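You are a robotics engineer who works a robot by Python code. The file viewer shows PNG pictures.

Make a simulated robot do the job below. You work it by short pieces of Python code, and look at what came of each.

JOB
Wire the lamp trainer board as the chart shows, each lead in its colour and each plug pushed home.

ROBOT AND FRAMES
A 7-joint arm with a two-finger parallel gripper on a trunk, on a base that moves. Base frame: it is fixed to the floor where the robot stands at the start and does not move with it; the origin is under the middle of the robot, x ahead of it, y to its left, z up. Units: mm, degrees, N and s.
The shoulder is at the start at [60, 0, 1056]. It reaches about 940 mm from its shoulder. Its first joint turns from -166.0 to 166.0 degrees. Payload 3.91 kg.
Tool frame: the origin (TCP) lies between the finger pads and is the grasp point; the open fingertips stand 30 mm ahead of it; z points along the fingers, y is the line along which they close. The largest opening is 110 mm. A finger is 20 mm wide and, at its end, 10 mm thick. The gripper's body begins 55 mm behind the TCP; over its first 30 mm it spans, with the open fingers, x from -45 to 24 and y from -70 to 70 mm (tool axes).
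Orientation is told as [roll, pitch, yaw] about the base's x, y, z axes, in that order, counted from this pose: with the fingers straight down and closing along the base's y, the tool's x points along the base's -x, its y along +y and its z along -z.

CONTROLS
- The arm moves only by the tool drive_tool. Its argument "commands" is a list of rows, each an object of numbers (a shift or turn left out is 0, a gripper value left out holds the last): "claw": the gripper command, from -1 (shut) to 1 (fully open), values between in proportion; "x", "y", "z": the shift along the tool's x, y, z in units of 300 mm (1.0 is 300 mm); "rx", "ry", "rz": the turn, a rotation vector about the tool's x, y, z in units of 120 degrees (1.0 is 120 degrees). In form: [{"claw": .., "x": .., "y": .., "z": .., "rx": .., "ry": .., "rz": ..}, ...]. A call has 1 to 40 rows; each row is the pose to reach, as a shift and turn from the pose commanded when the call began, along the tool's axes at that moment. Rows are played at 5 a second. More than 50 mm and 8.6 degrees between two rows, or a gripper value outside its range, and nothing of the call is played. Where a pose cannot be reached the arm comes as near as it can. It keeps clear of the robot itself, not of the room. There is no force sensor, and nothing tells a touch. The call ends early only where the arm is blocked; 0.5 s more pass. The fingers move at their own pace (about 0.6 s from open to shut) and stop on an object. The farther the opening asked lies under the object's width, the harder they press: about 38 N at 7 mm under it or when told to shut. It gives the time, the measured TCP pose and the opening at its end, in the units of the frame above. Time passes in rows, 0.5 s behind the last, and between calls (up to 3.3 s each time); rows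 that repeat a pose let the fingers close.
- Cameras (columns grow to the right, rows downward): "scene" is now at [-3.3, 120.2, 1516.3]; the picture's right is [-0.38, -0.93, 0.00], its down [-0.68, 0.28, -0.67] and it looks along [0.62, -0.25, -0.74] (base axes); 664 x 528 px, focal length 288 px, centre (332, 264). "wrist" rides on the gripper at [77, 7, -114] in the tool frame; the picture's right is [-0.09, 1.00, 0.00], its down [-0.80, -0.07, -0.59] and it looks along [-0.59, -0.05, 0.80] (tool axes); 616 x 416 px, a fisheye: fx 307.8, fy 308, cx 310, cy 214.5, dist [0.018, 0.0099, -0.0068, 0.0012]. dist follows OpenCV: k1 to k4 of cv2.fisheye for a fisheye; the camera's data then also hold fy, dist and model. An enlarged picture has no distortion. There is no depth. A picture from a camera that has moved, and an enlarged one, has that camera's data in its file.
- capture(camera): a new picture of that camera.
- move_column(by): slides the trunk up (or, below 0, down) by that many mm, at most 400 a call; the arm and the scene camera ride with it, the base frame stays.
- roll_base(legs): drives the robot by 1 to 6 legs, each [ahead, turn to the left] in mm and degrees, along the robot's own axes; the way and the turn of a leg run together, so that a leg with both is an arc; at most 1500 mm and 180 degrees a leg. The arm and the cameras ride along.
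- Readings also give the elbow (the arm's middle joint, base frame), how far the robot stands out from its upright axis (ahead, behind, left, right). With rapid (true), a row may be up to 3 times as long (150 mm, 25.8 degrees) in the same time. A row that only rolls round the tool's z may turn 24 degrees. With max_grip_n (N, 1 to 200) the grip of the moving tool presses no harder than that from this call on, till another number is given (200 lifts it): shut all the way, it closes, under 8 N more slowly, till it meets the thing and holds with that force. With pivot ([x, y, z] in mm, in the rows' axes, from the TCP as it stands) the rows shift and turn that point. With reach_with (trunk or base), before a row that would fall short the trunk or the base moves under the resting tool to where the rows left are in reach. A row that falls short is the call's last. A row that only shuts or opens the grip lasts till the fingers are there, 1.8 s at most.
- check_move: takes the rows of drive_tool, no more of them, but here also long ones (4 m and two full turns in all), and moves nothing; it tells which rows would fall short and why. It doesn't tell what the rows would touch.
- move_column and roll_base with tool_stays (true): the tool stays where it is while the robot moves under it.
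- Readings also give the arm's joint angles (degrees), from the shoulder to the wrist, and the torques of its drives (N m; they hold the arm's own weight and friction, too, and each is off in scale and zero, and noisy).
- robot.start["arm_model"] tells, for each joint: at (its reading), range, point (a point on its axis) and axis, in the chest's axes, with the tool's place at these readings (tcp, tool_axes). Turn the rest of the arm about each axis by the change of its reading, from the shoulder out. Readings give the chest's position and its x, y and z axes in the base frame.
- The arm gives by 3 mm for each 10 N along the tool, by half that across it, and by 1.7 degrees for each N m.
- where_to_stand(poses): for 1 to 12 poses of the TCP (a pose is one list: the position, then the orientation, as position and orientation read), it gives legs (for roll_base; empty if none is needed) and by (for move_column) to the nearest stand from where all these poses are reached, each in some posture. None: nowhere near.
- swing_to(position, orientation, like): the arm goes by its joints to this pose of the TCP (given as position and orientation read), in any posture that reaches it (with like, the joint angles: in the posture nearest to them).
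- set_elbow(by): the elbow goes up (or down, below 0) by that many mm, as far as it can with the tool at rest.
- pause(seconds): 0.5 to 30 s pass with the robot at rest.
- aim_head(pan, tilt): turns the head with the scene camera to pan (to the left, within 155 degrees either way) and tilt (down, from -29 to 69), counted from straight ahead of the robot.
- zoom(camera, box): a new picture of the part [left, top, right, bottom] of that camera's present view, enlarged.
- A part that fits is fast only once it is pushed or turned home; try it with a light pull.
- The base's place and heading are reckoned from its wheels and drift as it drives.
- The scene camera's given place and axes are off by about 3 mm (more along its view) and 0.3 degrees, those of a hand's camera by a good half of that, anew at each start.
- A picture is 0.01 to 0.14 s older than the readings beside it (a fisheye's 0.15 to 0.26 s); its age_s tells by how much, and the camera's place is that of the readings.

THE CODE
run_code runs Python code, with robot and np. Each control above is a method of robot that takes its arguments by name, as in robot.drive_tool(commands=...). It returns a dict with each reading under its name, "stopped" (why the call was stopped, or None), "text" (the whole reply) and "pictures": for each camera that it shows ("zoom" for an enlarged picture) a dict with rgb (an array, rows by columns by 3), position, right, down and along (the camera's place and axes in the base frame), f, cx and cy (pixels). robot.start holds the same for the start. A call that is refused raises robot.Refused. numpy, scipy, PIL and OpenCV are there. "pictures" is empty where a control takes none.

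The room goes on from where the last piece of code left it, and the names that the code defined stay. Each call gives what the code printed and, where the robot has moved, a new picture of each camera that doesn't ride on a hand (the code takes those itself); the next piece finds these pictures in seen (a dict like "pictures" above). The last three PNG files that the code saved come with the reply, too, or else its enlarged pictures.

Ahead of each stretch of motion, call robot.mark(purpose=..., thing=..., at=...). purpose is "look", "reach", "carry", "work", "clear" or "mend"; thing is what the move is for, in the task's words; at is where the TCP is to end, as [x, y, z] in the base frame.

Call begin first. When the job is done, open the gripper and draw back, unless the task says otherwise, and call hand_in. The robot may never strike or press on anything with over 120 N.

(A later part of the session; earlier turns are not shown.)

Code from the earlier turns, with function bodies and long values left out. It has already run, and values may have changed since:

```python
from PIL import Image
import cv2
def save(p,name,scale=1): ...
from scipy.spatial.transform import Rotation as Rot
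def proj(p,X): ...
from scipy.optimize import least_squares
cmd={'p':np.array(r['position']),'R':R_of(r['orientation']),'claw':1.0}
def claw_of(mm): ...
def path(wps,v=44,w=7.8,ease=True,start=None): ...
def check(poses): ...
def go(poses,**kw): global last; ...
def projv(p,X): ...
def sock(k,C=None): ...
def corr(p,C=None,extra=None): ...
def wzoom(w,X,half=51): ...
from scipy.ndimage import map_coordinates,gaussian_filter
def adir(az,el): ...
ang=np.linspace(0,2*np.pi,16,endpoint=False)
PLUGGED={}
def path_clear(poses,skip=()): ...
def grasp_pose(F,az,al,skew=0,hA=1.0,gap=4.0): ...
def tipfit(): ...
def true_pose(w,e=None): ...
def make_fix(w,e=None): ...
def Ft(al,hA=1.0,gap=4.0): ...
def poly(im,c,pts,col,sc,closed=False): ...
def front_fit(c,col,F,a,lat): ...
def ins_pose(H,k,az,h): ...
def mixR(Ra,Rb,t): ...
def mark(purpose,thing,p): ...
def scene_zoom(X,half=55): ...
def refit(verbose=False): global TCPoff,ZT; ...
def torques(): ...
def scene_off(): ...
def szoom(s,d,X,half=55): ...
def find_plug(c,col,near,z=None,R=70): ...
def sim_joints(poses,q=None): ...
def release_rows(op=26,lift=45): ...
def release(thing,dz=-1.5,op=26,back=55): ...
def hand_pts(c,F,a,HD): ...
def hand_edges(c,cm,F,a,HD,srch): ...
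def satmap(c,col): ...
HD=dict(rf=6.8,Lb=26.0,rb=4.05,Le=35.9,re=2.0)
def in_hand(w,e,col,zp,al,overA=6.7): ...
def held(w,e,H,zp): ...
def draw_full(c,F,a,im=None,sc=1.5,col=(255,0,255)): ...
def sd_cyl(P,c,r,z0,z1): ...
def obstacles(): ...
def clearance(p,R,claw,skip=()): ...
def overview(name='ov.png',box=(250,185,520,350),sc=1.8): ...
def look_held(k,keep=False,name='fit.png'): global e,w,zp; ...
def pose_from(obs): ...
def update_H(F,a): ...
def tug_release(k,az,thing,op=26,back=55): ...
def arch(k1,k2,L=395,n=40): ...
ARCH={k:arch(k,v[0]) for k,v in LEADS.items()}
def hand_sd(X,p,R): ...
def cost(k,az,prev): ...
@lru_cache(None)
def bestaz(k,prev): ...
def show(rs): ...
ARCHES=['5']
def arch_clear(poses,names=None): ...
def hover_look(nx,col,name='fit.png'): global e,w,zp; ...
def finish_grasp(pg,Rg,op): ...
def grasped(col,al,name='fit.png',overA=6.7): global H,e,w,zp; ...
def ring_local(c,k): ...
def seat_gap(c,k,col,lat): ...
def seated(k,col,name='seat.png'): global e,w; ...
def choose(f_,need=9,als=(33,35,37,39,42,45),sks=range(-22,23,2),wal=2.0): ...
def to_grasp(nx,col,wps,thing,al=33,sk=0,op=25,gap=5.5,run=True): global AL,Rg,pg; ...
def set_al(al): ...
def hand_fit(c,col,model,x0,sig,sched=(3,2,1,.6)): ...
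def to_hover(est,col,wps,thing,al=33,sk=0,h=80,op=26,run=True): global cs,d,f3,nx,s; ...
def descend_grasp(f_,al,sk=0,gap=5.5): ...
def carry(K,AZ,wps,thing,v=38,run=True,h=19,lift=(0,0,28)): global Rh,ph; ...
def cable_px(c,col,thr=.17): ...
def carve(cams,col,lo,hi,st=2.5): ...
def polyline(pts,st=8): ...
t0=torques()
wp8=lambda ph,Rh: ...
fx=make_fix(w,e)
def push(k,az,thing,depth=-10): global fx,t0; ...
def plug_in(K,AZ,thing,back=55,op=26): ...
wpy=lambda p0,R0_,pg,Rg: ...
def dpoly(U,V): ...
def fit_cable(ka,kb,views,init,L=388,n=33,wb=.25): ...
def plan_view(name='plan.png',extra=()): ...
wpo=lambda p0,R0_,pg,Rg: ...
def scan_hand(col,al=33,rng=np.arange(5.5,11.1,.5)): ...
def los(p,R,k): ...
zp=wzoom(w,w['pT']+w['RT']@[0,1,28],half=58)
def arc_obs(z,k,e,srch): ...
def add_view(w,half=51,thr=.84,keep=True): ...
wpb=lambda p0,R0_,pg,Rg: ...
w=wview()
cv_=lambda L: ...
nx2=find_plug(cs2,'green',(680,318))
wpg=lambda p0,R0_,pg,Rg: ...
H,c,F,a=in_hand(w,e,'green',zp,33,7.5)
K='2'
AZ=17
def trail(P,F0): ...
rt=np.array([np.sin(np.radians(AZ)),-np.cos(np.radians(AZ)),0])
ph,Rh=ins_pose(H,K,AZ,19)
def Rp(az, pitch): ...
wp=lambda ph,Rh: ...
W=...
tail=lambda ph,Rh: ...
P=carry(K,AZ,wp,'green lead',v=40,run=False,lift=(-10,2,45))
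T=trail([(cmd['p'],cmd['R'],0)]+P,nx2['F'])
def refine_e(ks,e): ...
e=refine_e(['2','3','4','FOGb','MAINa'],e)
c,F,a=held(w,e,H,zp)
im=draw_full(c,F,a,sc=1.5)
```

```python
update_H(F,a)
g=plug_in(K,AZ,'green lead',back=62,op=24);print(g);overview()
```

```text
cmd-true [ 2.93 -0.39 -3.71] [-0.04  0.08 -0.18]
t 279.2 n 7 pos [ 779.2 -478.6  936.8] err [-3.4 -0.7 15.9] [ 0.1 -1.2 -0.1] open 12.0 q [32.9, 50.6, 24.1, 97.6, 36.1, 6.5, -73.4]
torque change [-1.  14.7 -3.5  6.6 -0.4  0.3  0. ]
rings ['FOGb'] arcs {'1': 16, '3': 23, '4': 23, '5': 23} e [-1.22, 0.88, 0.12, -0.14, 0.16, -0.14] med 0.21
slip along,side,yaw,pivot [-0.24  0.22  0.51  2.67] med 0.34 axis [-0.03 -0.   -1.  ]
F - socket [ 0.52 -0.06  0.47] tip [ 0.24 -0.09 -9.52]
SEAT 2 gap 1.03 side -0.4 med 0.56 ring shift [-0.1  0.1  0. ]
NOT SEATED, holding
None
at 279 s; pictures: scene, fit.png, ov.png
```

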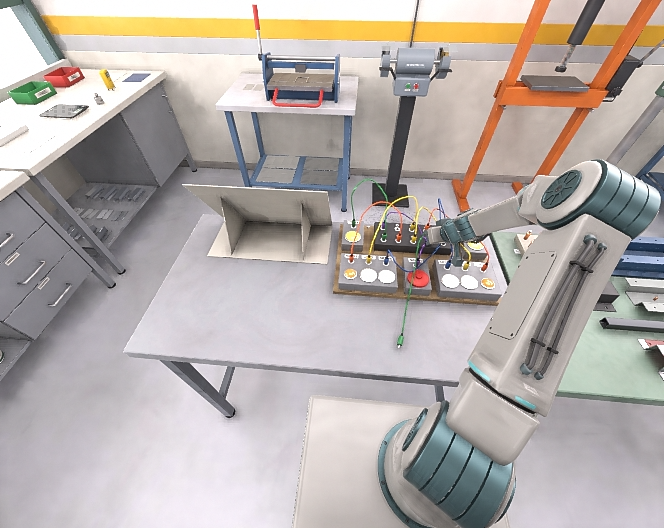

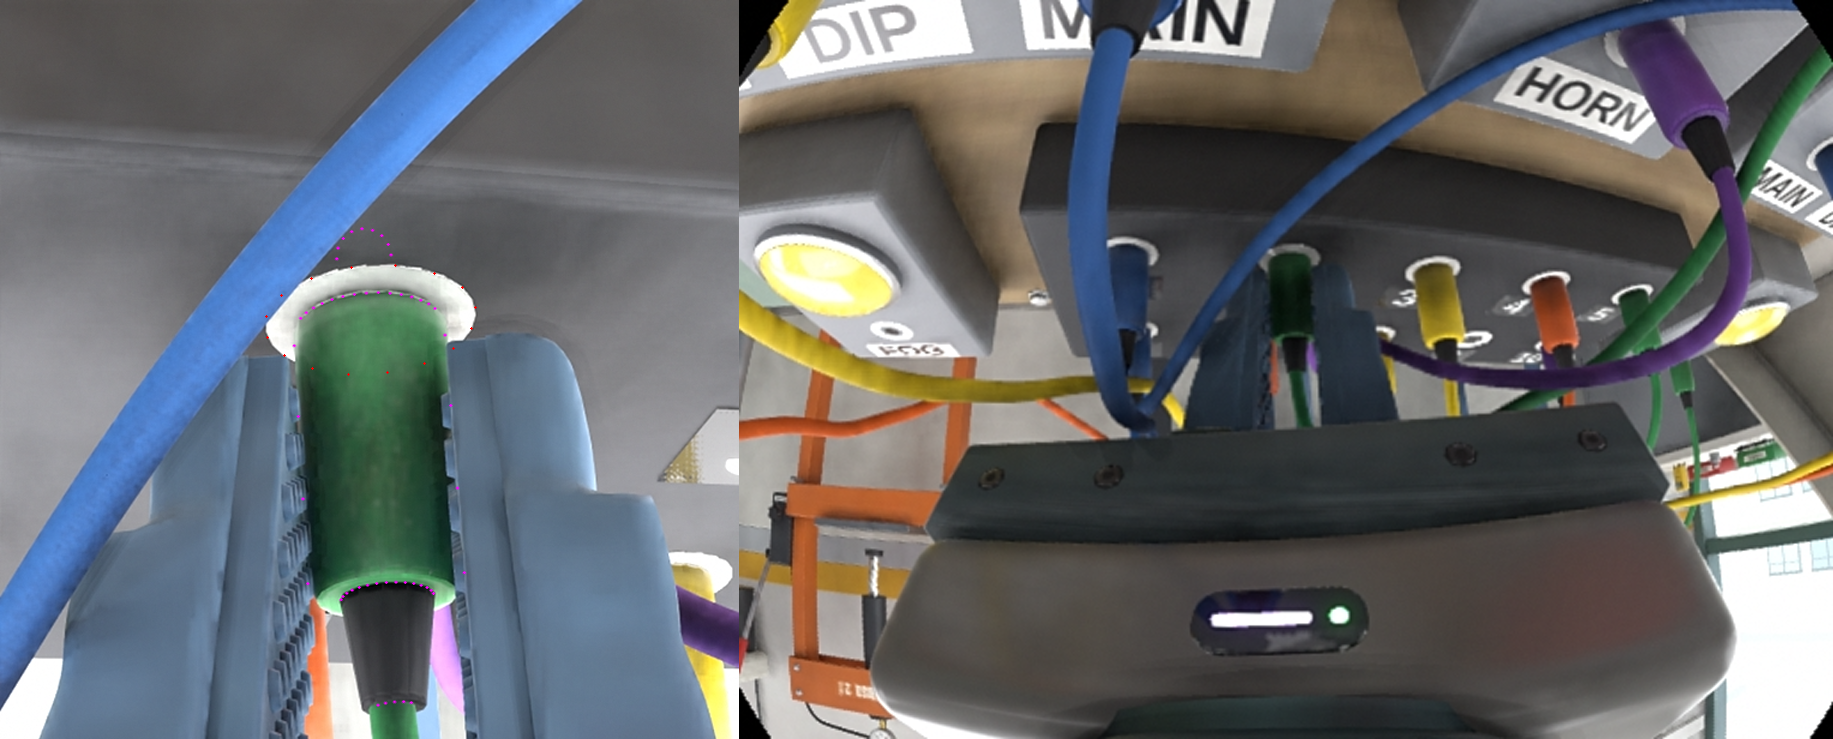

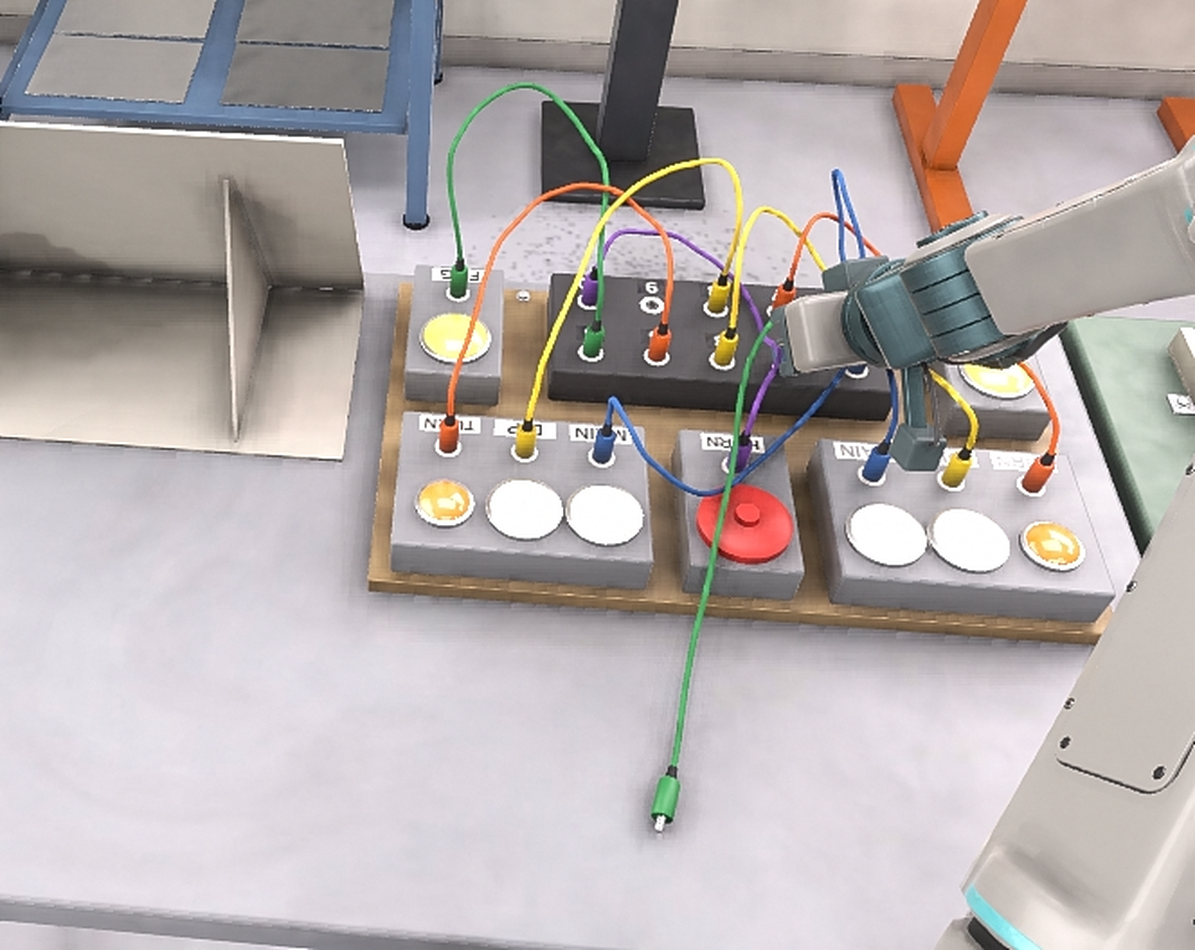

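```python
F,a=look_held(K);X,g_=seat_gap(corr(zp,extra=e),K,H['col'],w['RT'][:,1])
def seat3(k,col,a0=(0,0,-1.)):
    z=wzoom(w,sock(k)+[0,0,16],51);c=corr(z,extra=e);X=sock(k)+ring_local(c,k);v=X-c['position'];v[2]=0;v/=np.linalg.norm(v);lat=np.cross([0,0,1.],v)
    def model(x):
        aa=np.array([0,0,-1.])-v*np.radians(x[3])-lat*np.radians(x[4]);return X+[0,0,x[0]]+lat*x[1]+v*x[2],aa/np.linalg.norm(aa),HD
    x,med,_=hand_fit(c,col,model,[0,0,0,0,0],np.array([3,1,.4,1.5,1.5]),sched=(2,1,.6));print(k,'gap,side,away,lean away,lean side',np.round(x,2).tolist(),'med',round(med,2));return z,c,model(x)
z,c,m=seat3(K,'green');seat3('3','yellow');seat3('4','orange')
save(z,'z1.png',2)
```

```text
rings ['FOGb'] arcs {'1': 16, '3': 23, '4': 23, '5': 23} e [-1.22, 0.88, 0.12, -0.13, 0.16, -0.14] med 0.2
slip along,side,yaw,pivot [-0.26  0.28  0.75  2.52] med 0.45 axis [-0.03  0.   -1.  ]
F - socket [0.53 0.07 0.5 ] tip [ 0.26  0.09 -9.5 ]
SEAT 2 gap 1.03 side -0.39 med 0.49 ring shift [-0.   0.1  0. ]
2 gap,side,away,lean away,lean side [-0.51, -0.13, 1.9, 3.42, -0.59] med 0.37
3 gap,side,away,lean away,lean side [0.32, -0.09, 0.07, -0.88, -0.39] med 0.22
4 gap,side,away,lean away,lean side [0.3, 0.04, 0.15, -1.39, -0.03] med 0.15
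at 279 s; pictures: fit.png, z1.png
```

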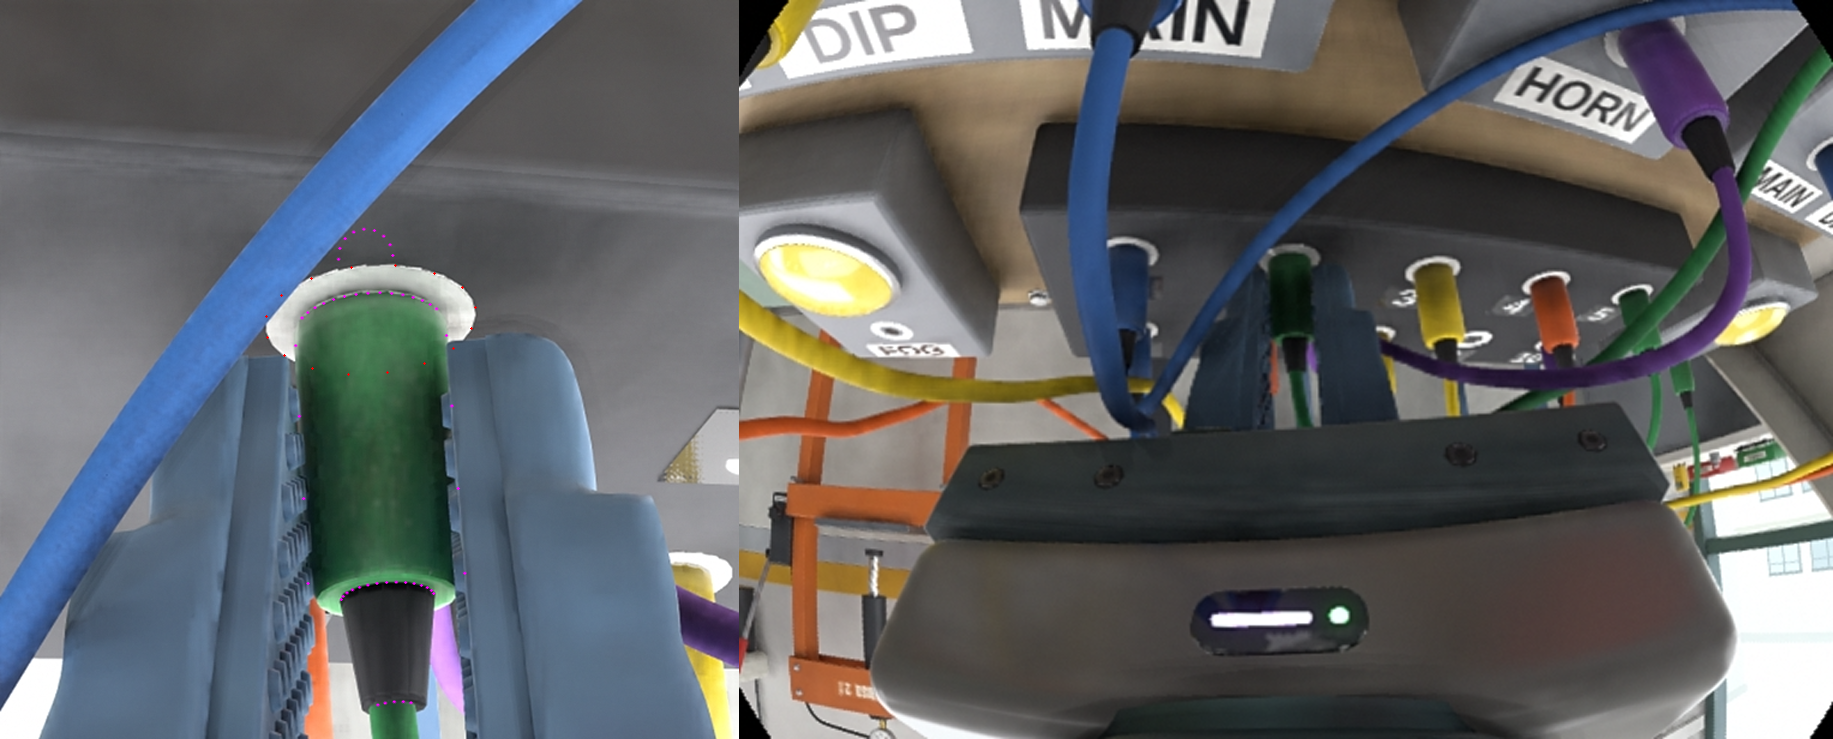

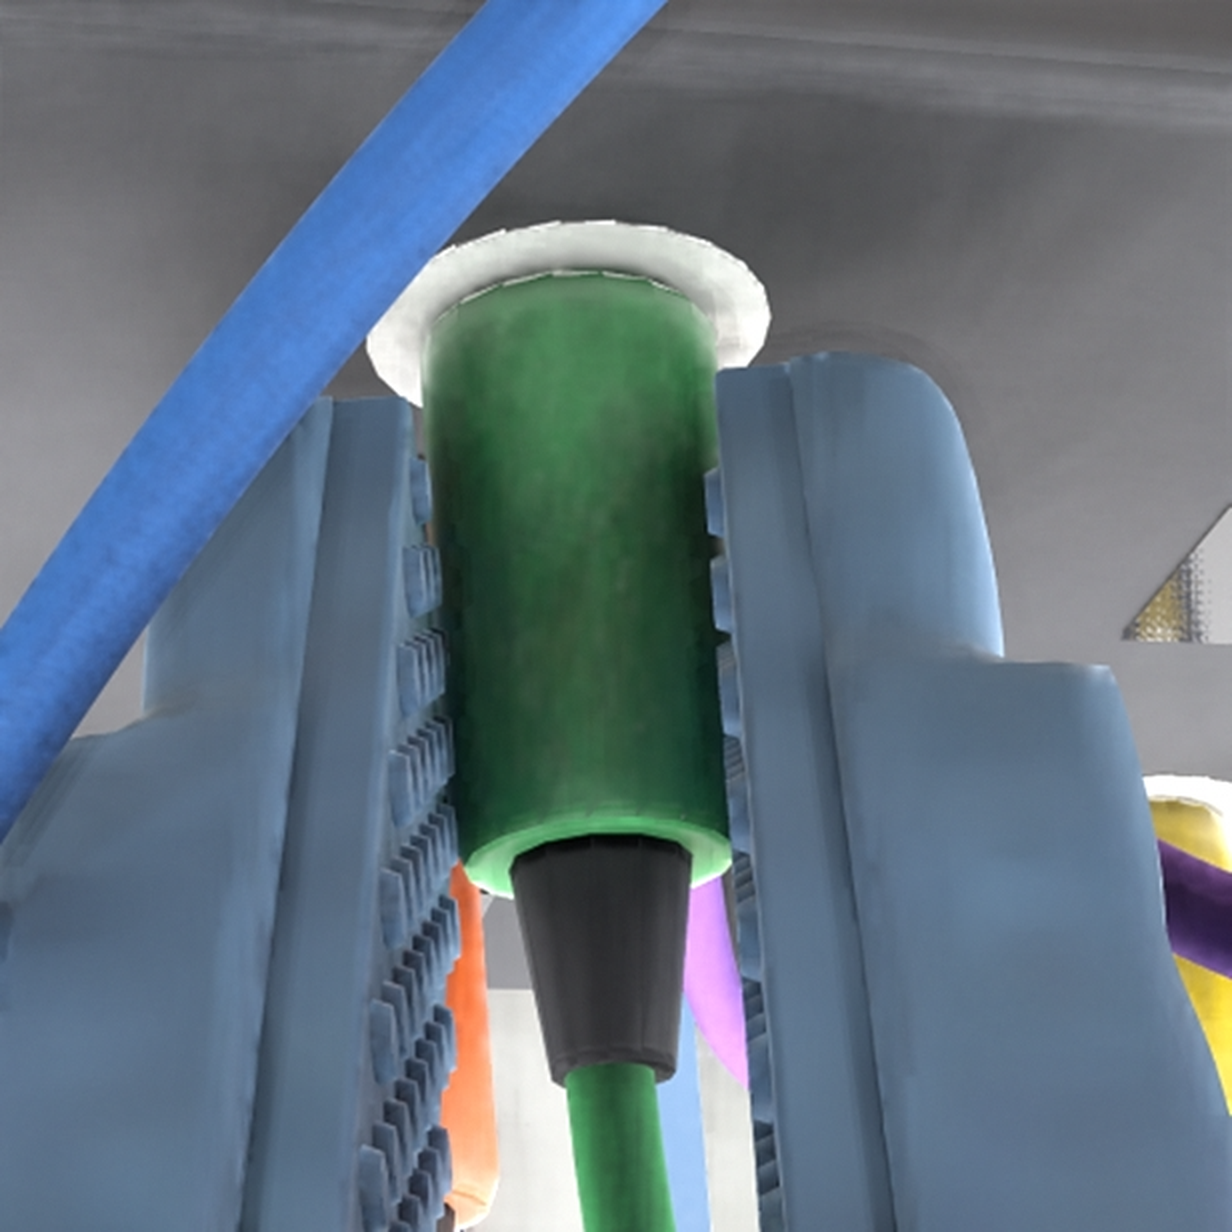

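```python
fx0=fx;sh=-adir(AZ,0)*3.2
fx=lambda P_,Q_:(fx0(P_,Q_)[0]+sh,fx0(P_,Q_)[1])
P=[(*fx(*ins_pose(H,K,AZ,h)),-1.0) for h in (-8,-13)]
mark('work','green lead',P[-1][0]);go(P);print('torque change',torques()-t0)
F,a=look_held(K);X,g_=seat_gap(corr(zp,extra=e),K,H['col'],w['RT'][:,1]);z,c,m=seat3(K,'green')
```

```text
t 279.8 n 2 pos [ 778.7 -478.6  936.3] err [-0.9  0.3 15.9] [ 0.  -1.6 -0.2] open 12.0 q [33.6, 50.7, 25.0, 98.1, 35.9, 5.7, -73.7]
torque change [-1.  14.9 -4.1  8.8 -0.4  1.2  0. ]
rings ['FOGb'] arcs {'1': 16, '3': 23, '4': 23, '5': 23} e [0.29, -0.34, 0.36, 0.11, 0.19, 0.01] med 0.18
slip along,side,yaw,pivot [-0.76  0.34  1.07  2.09] med 0.49 axis [-0.02  0.01 -1.  ]
F - socket [0.55 0.28 0.42] tip [ 0.4   0.39 -9.57]
SEAT 2 gap 0.86 side -0.36 med 0.62 ring shift [-0.1  0.1  0. ]
2 gap,side,away,lean away,lean side [-0.61, 0.09, 2.02, 3.14, -0.8] med 0.28
at 280 s; pictures: scene, fit.png
```

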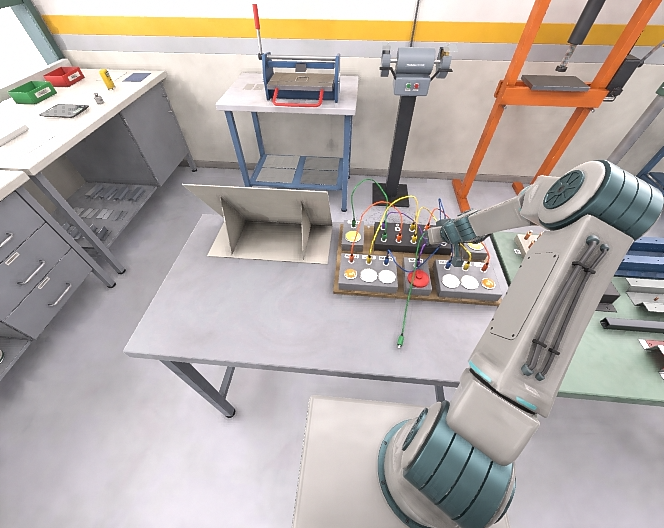

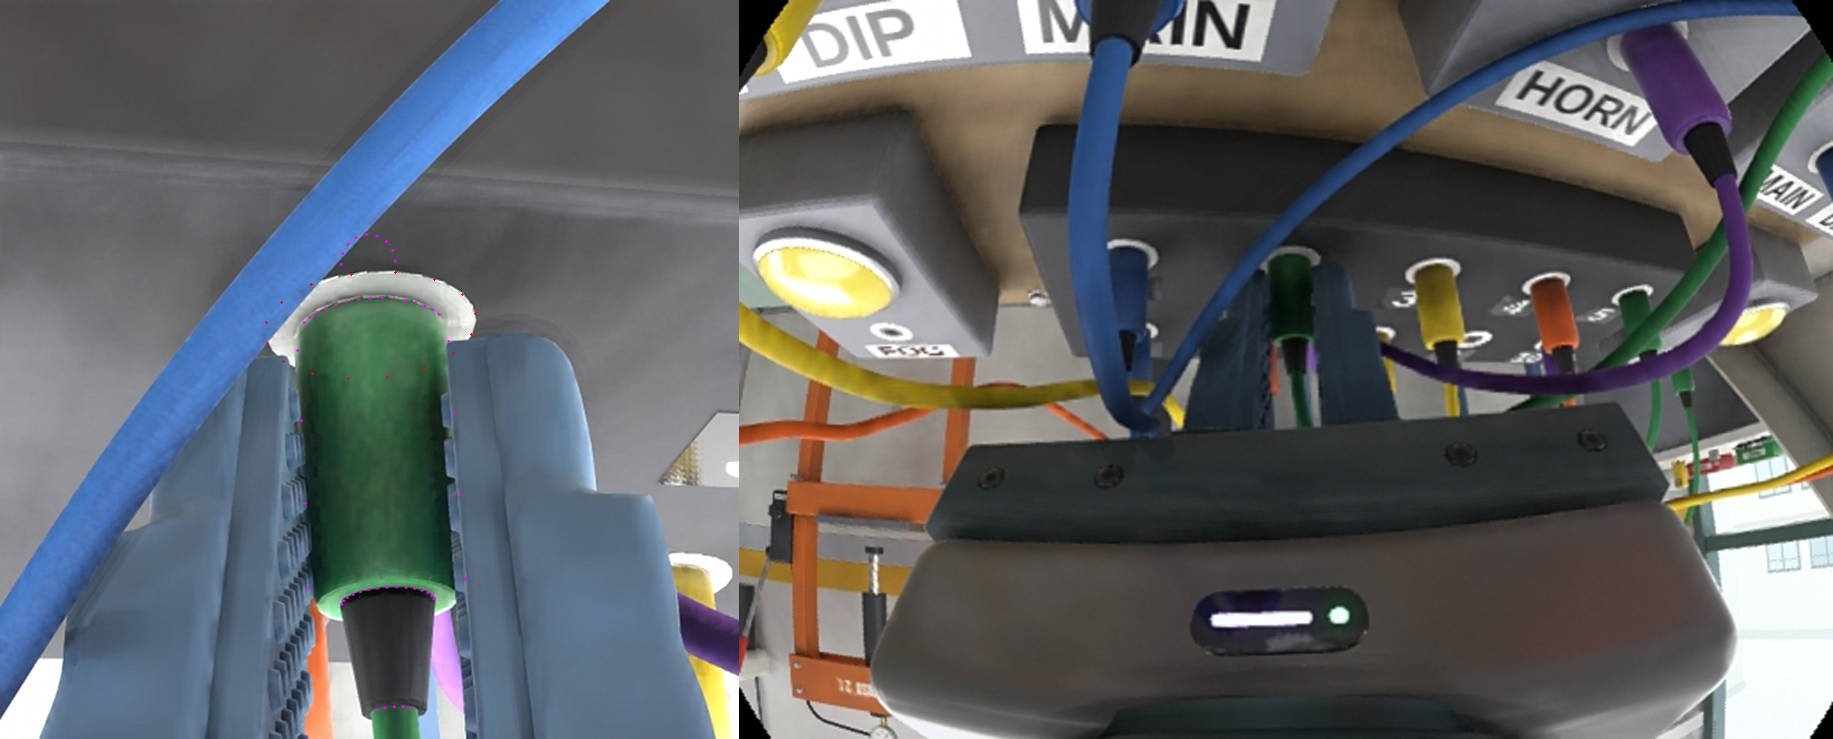

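```python
dq=Rot.from_rotvec(-np.radians(3.5)*np.array([-np.sin(np.radians(AZ)),np.cos(np.radians(AZ)),0])).as_matrix()
print('top moves',dq@[0,0,30]-[0,0,30])
fx1=fx
def fx(P_,Q_):
    p,R=fx1(P_,Q_);Fc=p+R@H['F'];return Fc-dq@R@H['F'],dq@R
P=[(*fx(*ins_pose(H,K,AZ,h)),-1.0) for h in (-11,-14)]
mark('work','green lead',P[-1][0]);go(P);print('torque change',torques()-t0)
F,a=look_held(K);X,g_=seat_gap(corr(zp,extra=e),K,H['col'],w['RT'][:,1]);z,c,m=seat3(K,'green')
```

```text
top moves [-1.8 -0.5 -0.1]
t 280.5 n 2 pos [ 778.2 -477.7  933.3] err [ 0.8  1.8 15.1] [-0.3 -1.3  0.2] open 12.1 q [40.0, 53.4, 32.8, 99.9, 34.3, 0.7, -77.2]
torque change [ 0.1 15.2 -5.7  9.1 -0.2  1.   0. ]
rings ['FOGb'] arcs {'1': 15, '3': 23, '4': 23} e [0.35, 0.47, 1.05, -0.04, 0.15, -0.08] med 0.17
slip along,side,yaw,pivot [-1.35  0.23  0.71  2.24] med 0.38 axis [ 0.04  0.01 -1.  ]
F - socket [0.36 0.04 0.24] tip [ 0.76  0.17 -9.75]
SEAT 2 gap -0.04 side -0.18 med 1.38 ring shift [-0.1  0.   0. ]
2 gap,side,away,lean away,lean side [-0.75, 0.22, 2.09, -0.15, -0.45] med 0.24
at 280 s; pictures: scene, fit.png
```

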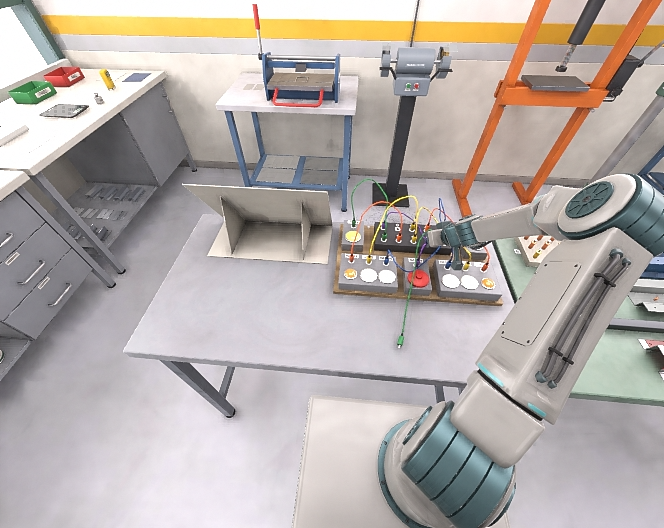

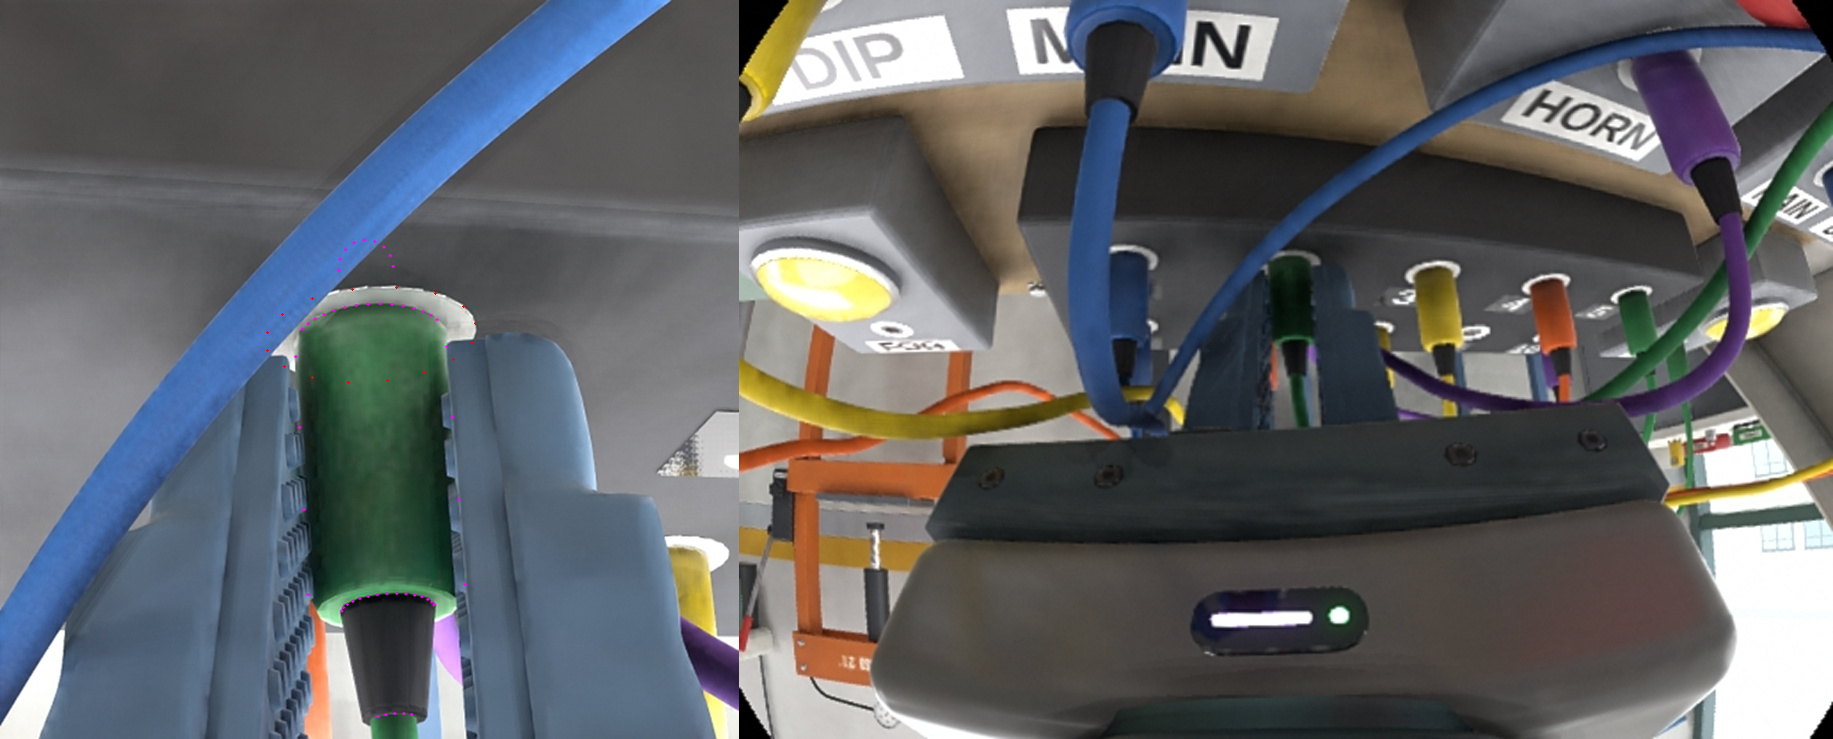

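```python
tug_release(K,AZ,'green lead',back=64,op=24);print(seated(K,'green'));z,c,m=seat3(K,'green');overview()
```

```text
t 282.4 n 6 pos [ 736.5 -490.2  985. ] err [-2.9  1.7  1.4] [-0.2 -0.2 -0. ] open 23.9 q [44.7, 43.5, 34.1, 107.9, 34.4, 4.4, -75.2]
rings ['FOGb'] arcs {'DIPa': 21, 'MAINa': 23, '1': 17, '2': 18, '3': 23, '4': 23} e [0.15, -0.29, 0.31, 0.02, -0.07, -0.01] med 0.19
SEAT 2 gap 0.34 side -0.27 med 0.57 ring shift [ 0. -0.  0.]
0.3419437331753708
2 gap,side,away,lean away,lean side [0.35, -0.02, 0.1, -0.2, -0.63] med 0.26
at 282 s; pictures: scene, seat.png, ov.png
```

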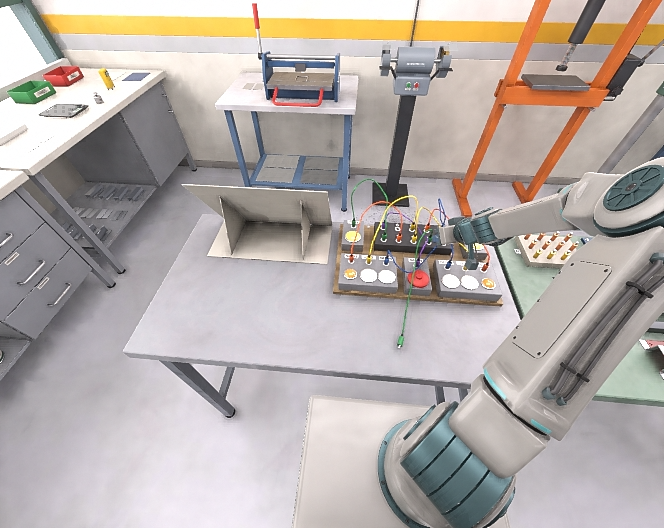

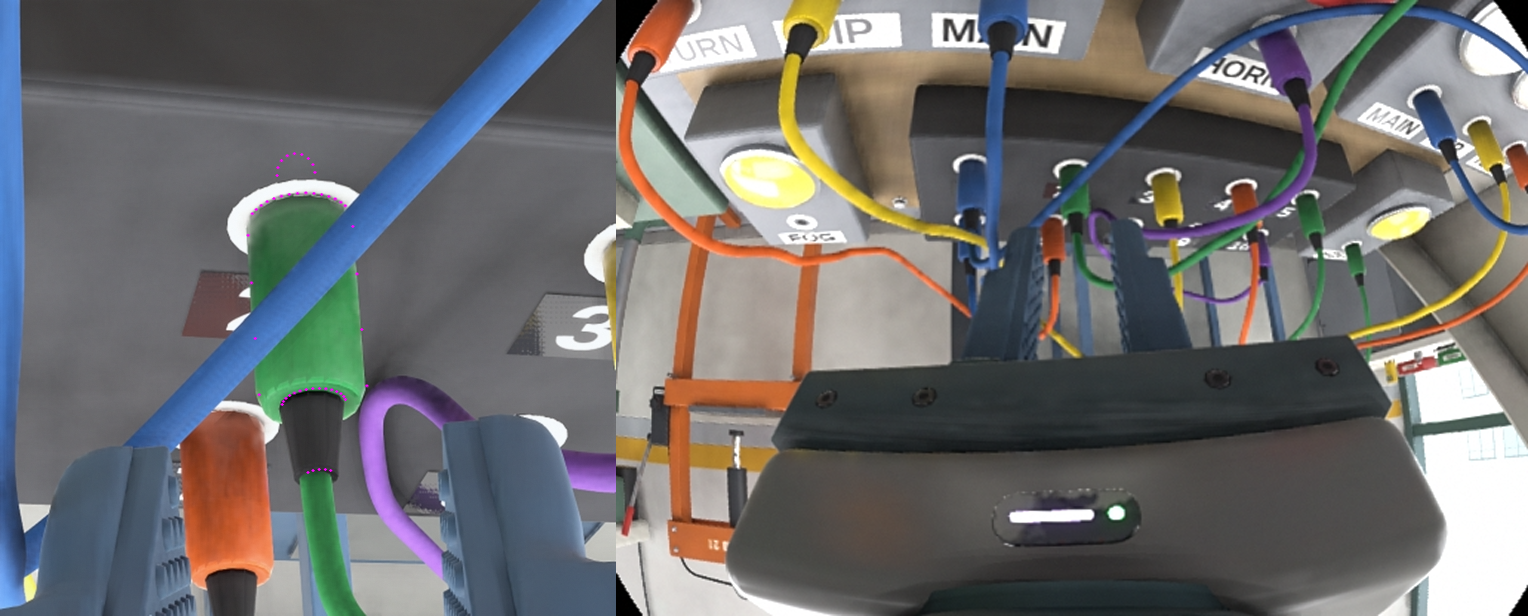

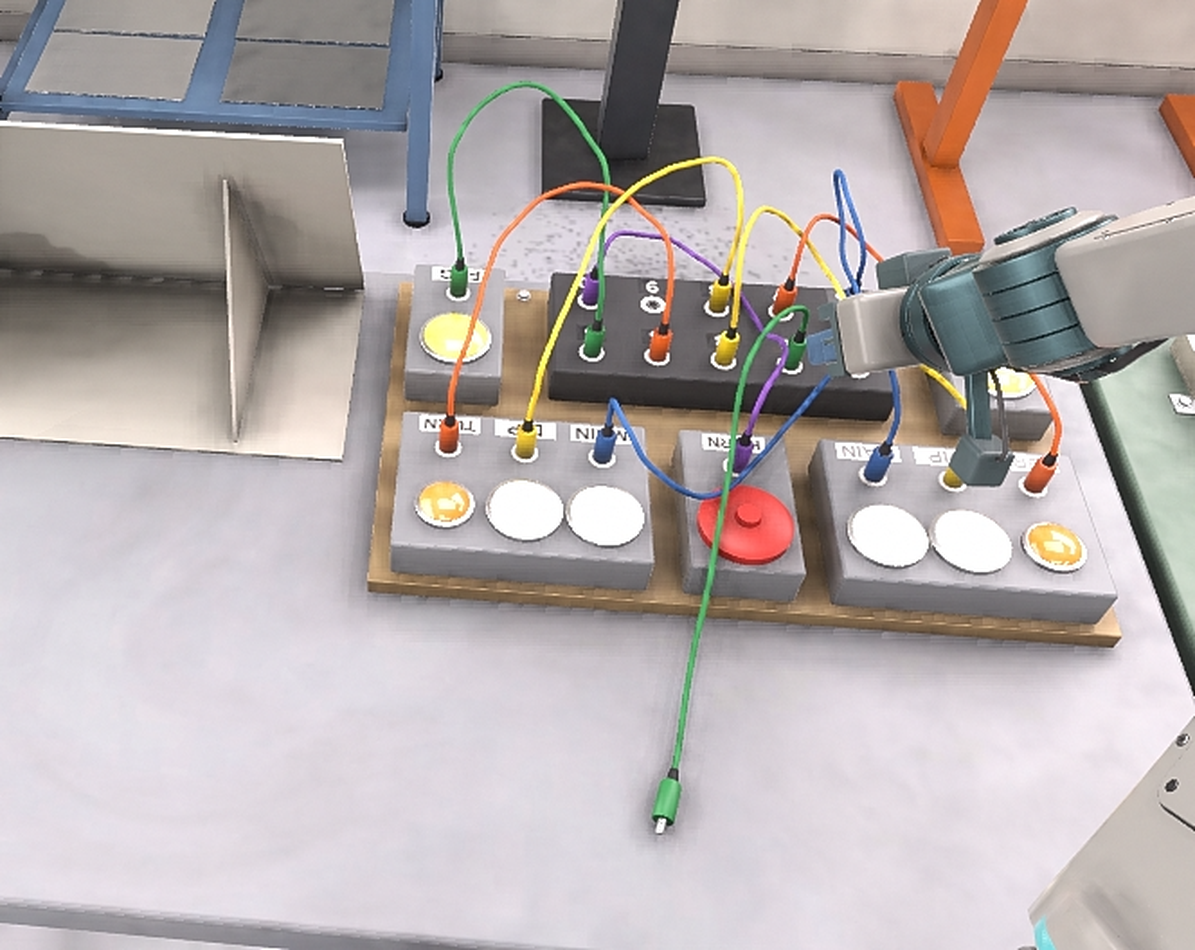

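```python
s,d=scene_off();print(d);cs=szoom(s,d,(455,-378,857));nx=find_plug(cs,'green',(450,-378));save(draw_full(cs,nx['F'],nx['a'],sc=1.1),'zs.png')
for al in (35,38,41,44):
    print(al,[(sk,clearance(*grasp_pose(nx['F'],nx['az'],al,sk,hA=0,gap=5),claw_of(30),('table',))['body']) for sk in (-20,-10,0,10)])
for al in (38,41,44):
    Hn=dict(H,F=Ft(al,0,5.5)[0],a=Ft(al,0,5.5)[1])
    print(al,Hn['F'],[(az,clearance(*ins_pose(Hn,'FOGb',az,0),claw_of(24),('fogL',))) for az in (15,25)])
```

```text
[ 0.3 -0.1  0. ]
green plug [ 439.1 -363.   857.1] az 164.7 med 0.15 n 49
35 [(-20, (15.2, 'hornc')), (-10, (6.7, 'hornc')), (0, (5.0, 'hornc')), (10, (7.9, 'hornc'))]
38 [(-20, (21.6, 'hornc')), (-10, (14.8, 'hornc')), (0, (13.3, 'hornc')), (10, (14.6, 'horn'))]
41 [(-20, (28.4, 'hornc')), (-10, (22.4, 'hornc')), (0, (20.6, 'hornc')), (10, (21.8, 'horn'))]
44 [(-20, (34.1, 'hornc')), (-10, (28.0, 'hornc')), (0, (25.8, 'hornc')), (10, (28.8, 'hornc'))]
38 [ 6.5  0.  39.7] [(15, {'fing': (9.6, 'lens2,-205'), 'body': (52.5, 'lens2,-205'), 'cam': (29.1, 'plugTURNb')}), (25, {'fing': (6.9, 'lens2,-205'), 'body': (52.5, 'lens2,-205'), 'cam': (47.1, 'plugTURNb')})]
41 [ 7.5  0.  39.5] [(15, {'fing': (9.6, 'lens2,-205'), 'body': (49.1, 'lens2,-205'), 'cam': (22.4, 'plugTURNb')}), (25, {'fing': (6.8, 'lens2,-205'), 'body': (49.1, 'lens2,-205'), 'cam': (43.6, 'plugTURNb')})]
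44 [ 8.5  0.  39.1] [(15, {'fing': (9.6, 'lens2,-205'), 'body': (45.5, 'lens2,-205'), 'cam': (16.5, 'plugTURNb')}), (25, {'fing': (6.7, 'lens2,-205'), 'body': (45.5, 'lens2,-205'), 'cam': (41.2, 'plugTURNb')})]
at 282 s; pictures: zs.png
```

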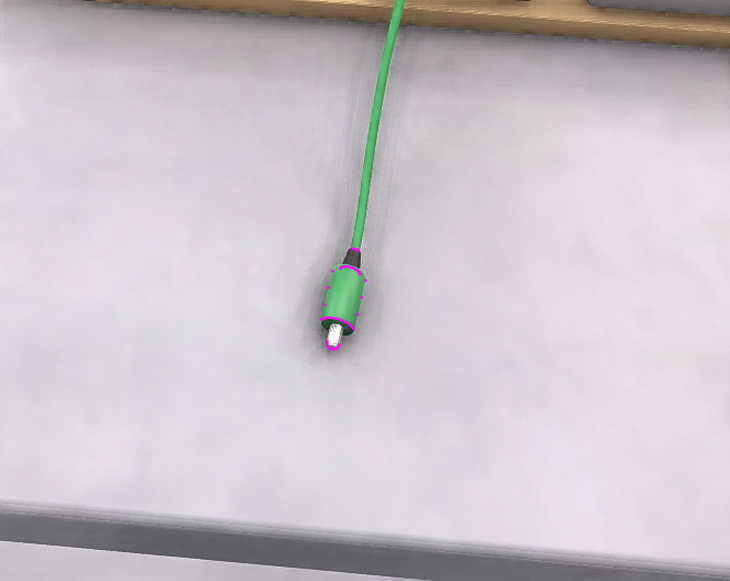

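```python
ARCH['tmp']=polyline([sock('2')+[0,0,36],(795,-462,965),(765,-440,975),(690,-418,950),(600,-400,915),(520,-384,875),nx['F']-nx['a']*38+[0,0,2]]);ARCHES.append('tmp')
ARCH['1']=polyline([sock('1')+[0,0,36],(790,-514,958),(755,-490,950),(700,-455,925),(660,-420,915),(650,-385,925),(662,-345,960),(683,-330,972),sock('MAINa')+[0,0,36]],7)
wpg=lambda p0,R0_,pg,Rg:[((690,-492,1035),.1),((570,-440,1030),.62),(pg+[8,-3,95],1.0)]
to_hover(nx,'green',wpg,'green lead',al=40,sk=0,h=48,op=29,run=False)
ARCHES.remove('tmp')
```

```text
16 {'fing': (48.0, 'table', 14), 'body': (52.7, 'hornc', 14), 'cam': (125.3, 'lens-161,-95', 0)} {'5': (130, 14), '4': (101, 13), '10': (29, 0), '8': (89, 14), '3': (36, 0), '1': (30, 0), '7': (86, 0), '6': (6, 0), 'tmp': (32, 0)}
every row is in reach
[[ 41.9  39.9  29.5 109.   34.8   8.1 -72.1   0. ]
 [ 17.   27.4   0.6 110.7  15.7  36.6 -34.7   0. ]
 [  6.2  30.8  -5.8 107.8   7.3  62.1 -12.6   0. ]
 [  1.   42.5  -5.6 109.5  10.3  76.4   0.7   0. ]]
at 282 s; pictures: scene
```

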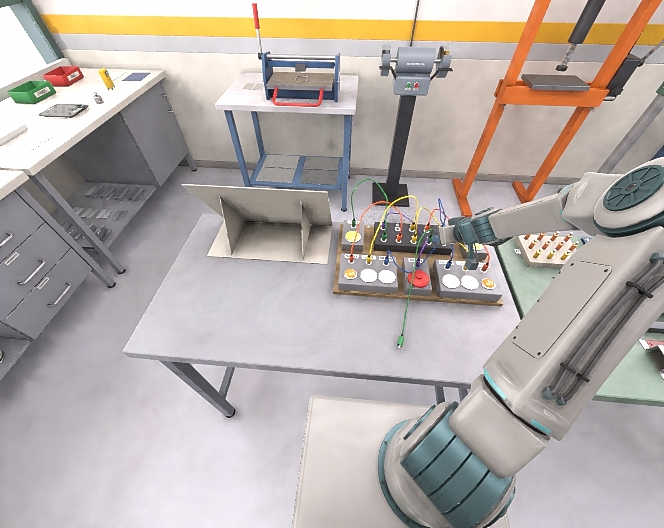

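```python
pg,Rg=grasp_pose(nx['F'],nx['az'],40,0,hA=0,gap=5);c_=claw_of(29);p0,R0_=cmd['p'].copy(),cmd['R'].copy()
P=path([(np.array(p_,float),mixR(R0_,Rg,t),c_) for p_,t in wpg(p0,R0_,pg,Rg)]+[(pg+[0,0,48],Rg,c_)]);P.append(P[-1])
mark('reach','green lead',pg); go(P); f3=hover_look(nx,'green')
```

```text
t 285.9 n 16 pos [ 471.2 -374.7  925.9] err [-1.1 -2.7  0.8] [ 0.1 -0.   0.4] open 29.2 q [-1.1, 48.2, -8.1, 109.9, 12.7, 73.0, -1.7]
rings [] arcs {} e [0.0, 0.0, 0.0, 0.0, 0.0, 0.0] med 0.0
plug [ 439.7 -363.2  857.1] 165.0 0.58 40
at 286 s; pictures: scene, fit.png
```

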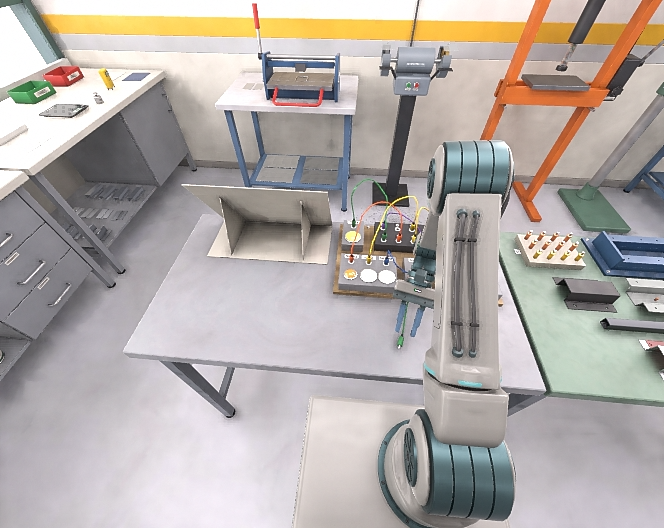

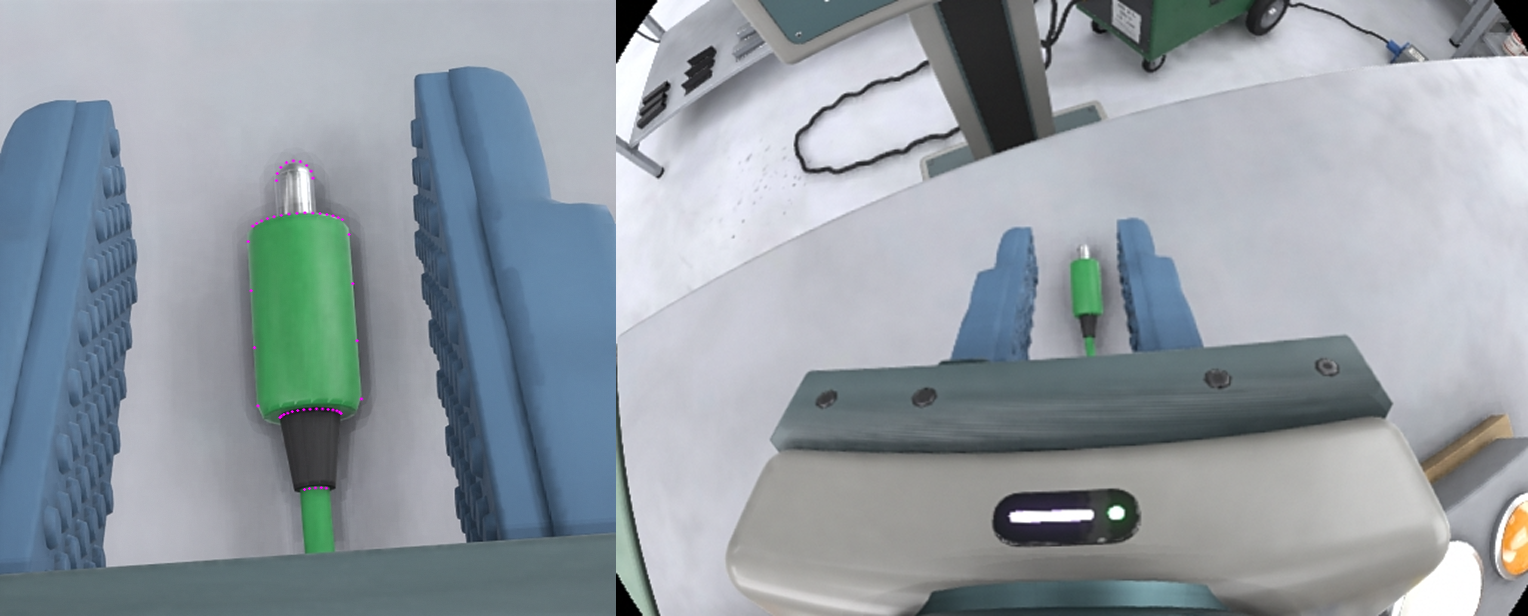

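```python
descend_grasp(f3,40,0,gap=5.0);grasped('green',40,overA=6.5);o=scan_hand('green',al=40,rng=np.arange(5.0,9.1,.5))
```

```text
cmd-true [-0.41  1.76 -1.37] [-0.09  0.22 -0.21]
{'fing': (74.2, 'hlR', 4), 'body': (15.1, 'hornc', 4), 'cam': (122.0, 'hornc', 4)}
t 287.7 n 6 pos [ 474.1 -368.7  876.7] err [1.5 1.6 2.8] [0.2 0.4 0.3] open 12.6 q [-1.8, 55.1, -8.1, 107.0, 14.4, 69.7, -2.6]
torque change [ 0.5  2.6 -0.3  0.2 -0.2 -1.   0. ]
rings [] arcs {} e [0.0, 0.0, 0.0, 0.0, 0.0, 0.0] med 0.0
in hand [ 6.91  0.22 40.34] al 38.02 gap 6.24 A over table 0.48 yaw,tilt [0.51 1.39] med 0.15
torques [-0.69, -16.84, -1.33, -2.8, -0.25, -0.34, 0.25]
5.0 cost [0.404, 0.484] nose up 0.6 -> rest height 6.8 gap 6.9
5.5 cost [0.307, 0.366] nose up -0.1 -> rest height 6.5 gap 6.7
6.0 cost [0.221, 0.261] nose up -0.9 -> rest height 6.5 gap 6.5
6.5 cost [0.172, 0.228] nose up -1.6 -> rest height 6.5 gap 6.3
7.0 cost [0.192, 0.266] nose up -2.4 -> rest height 6.5 gap 6.0
7.5 cost [0.276, 0.367] nose up -3.1 -> rest height 6.5 gap 5.8
8.0 cost [0.382, 0.491] nose up -3.8 -> rest height 6.5 gap 5.5
8.5 cost [0.477, 0.604] nose up -4.4 -> rest height 6.5 gap 5.2
9.0 cost [0.573, 0.713] nose up -4.9 -> rest height 6.5 gap 4.9
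at 288 s; pictures: scene, fit.png
```

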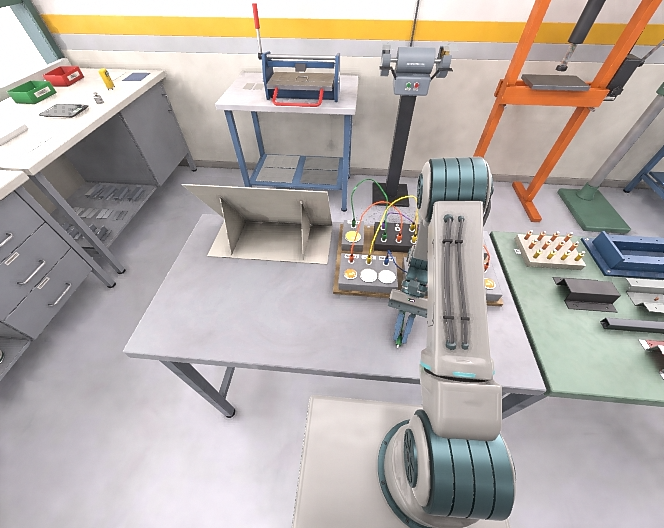

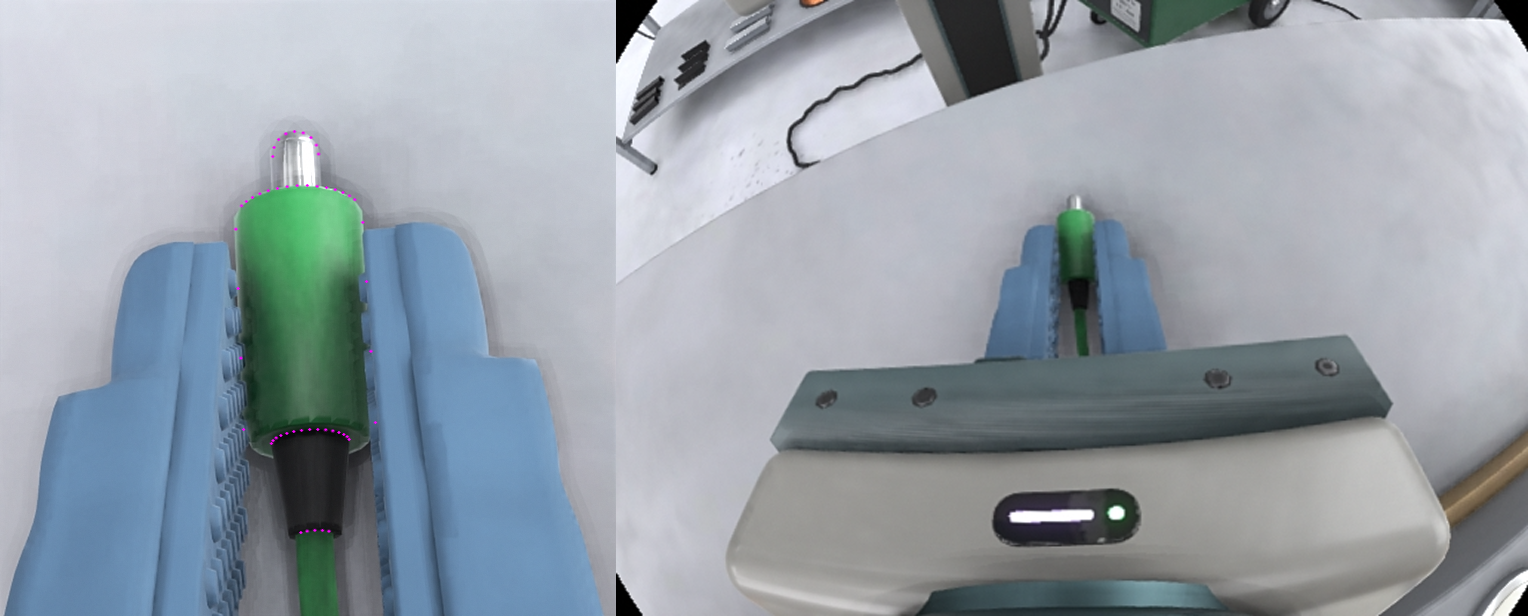

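```python
K='FOGb';AZ=21
wp=lambda ph,Rh:[((540,-410,1020),.25),((640,-525,1120),.65),((760,-622,1105),.95),((822,-636,1030),1.0),(ph+[-2,0,30],1.0)]
P=carry(K,AZ,wp,'green lead',run=False,lift=(10,-3,32))
print([round(np.linalg.norm(sock('2')+[0,0,36]-(p+R@(H['F']-H['a']*36)))) for p,R,_ in P])
pc=path_clear(P[1:])
if 'every row' in check(P) and min(v[0] for v in pc.values())>15:
    mark('carry','green lead',ph);go(P);F,a=look_held(K);overview()
```

```text
seat {'fing': (8.4, 'lens2,-205'), 'body': (52.9, 'lens2,-205'), 'cam': (38.7, 'plugTURNb')}
21 {'fing': (20.5, 'lens2,-205', 18), 'body': (46.8, 'hornc', 0), 'cam': (53.4, 'plugTURNb', 18)} {'5': (121, 0), '4': (95, 1), '10': (50, 0), '8': (84, 1), '3': (65, 19), '1': (41, 0), '7': (15, 19), '6': (82, 19)}
every row is in reach
[[ -1.6  54.4  -8.4 106.5  14.2  70.6  -2.4   0. ]
 [  0.1  33.5 -10.1 107.8   9.3  68.2 -10.2   0. ]
 [  9.9  23.4  -9.8 102.   11.3  59.4 -30.5   0. ]
 [ 27.   32.   -1.2  89.6  27.3  46.1 -60.    0. ]
 [ 34.4  50.9   8.9  72.7  36.8  37.3 -77.1   0. ]
 [ 34.4  61.   11.2  68.1  38.   32.1 -81.4   0. ]]
[339, 320, 300, 282, 265, 252, 244, 239, 236, 231, 223, 219, 219, 221, 218, 205, 192, 178, 169, 167, 167]
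t 292.2 n 21 pos [ 838.8 -633.6  956.7] err [1.2 0.2 1.6] [-0.2  0.3  0. ] open 12.6 q [33.4, 59.8, 9.8, 67.8, 38.2, 33.3, -80.4]
rings ['FOGb', '9'] arcs {'1': 23, '6': 23, '7': 22, '3': 23} e [1.65, 0.87, 1.35, -0.05, 0.22, 0.19] med 0.39
slip along,side,yaw,pivot [-0.4   0.1  -0.23 -0.11] med 0.33 axis [-0.   -0.01 -1.  ]
F - socket [ 2.4   1.06 20.85] tip [ 2.37  1.   10.85]
at 293 s; pictures: scene, fit.png, ov.png
```

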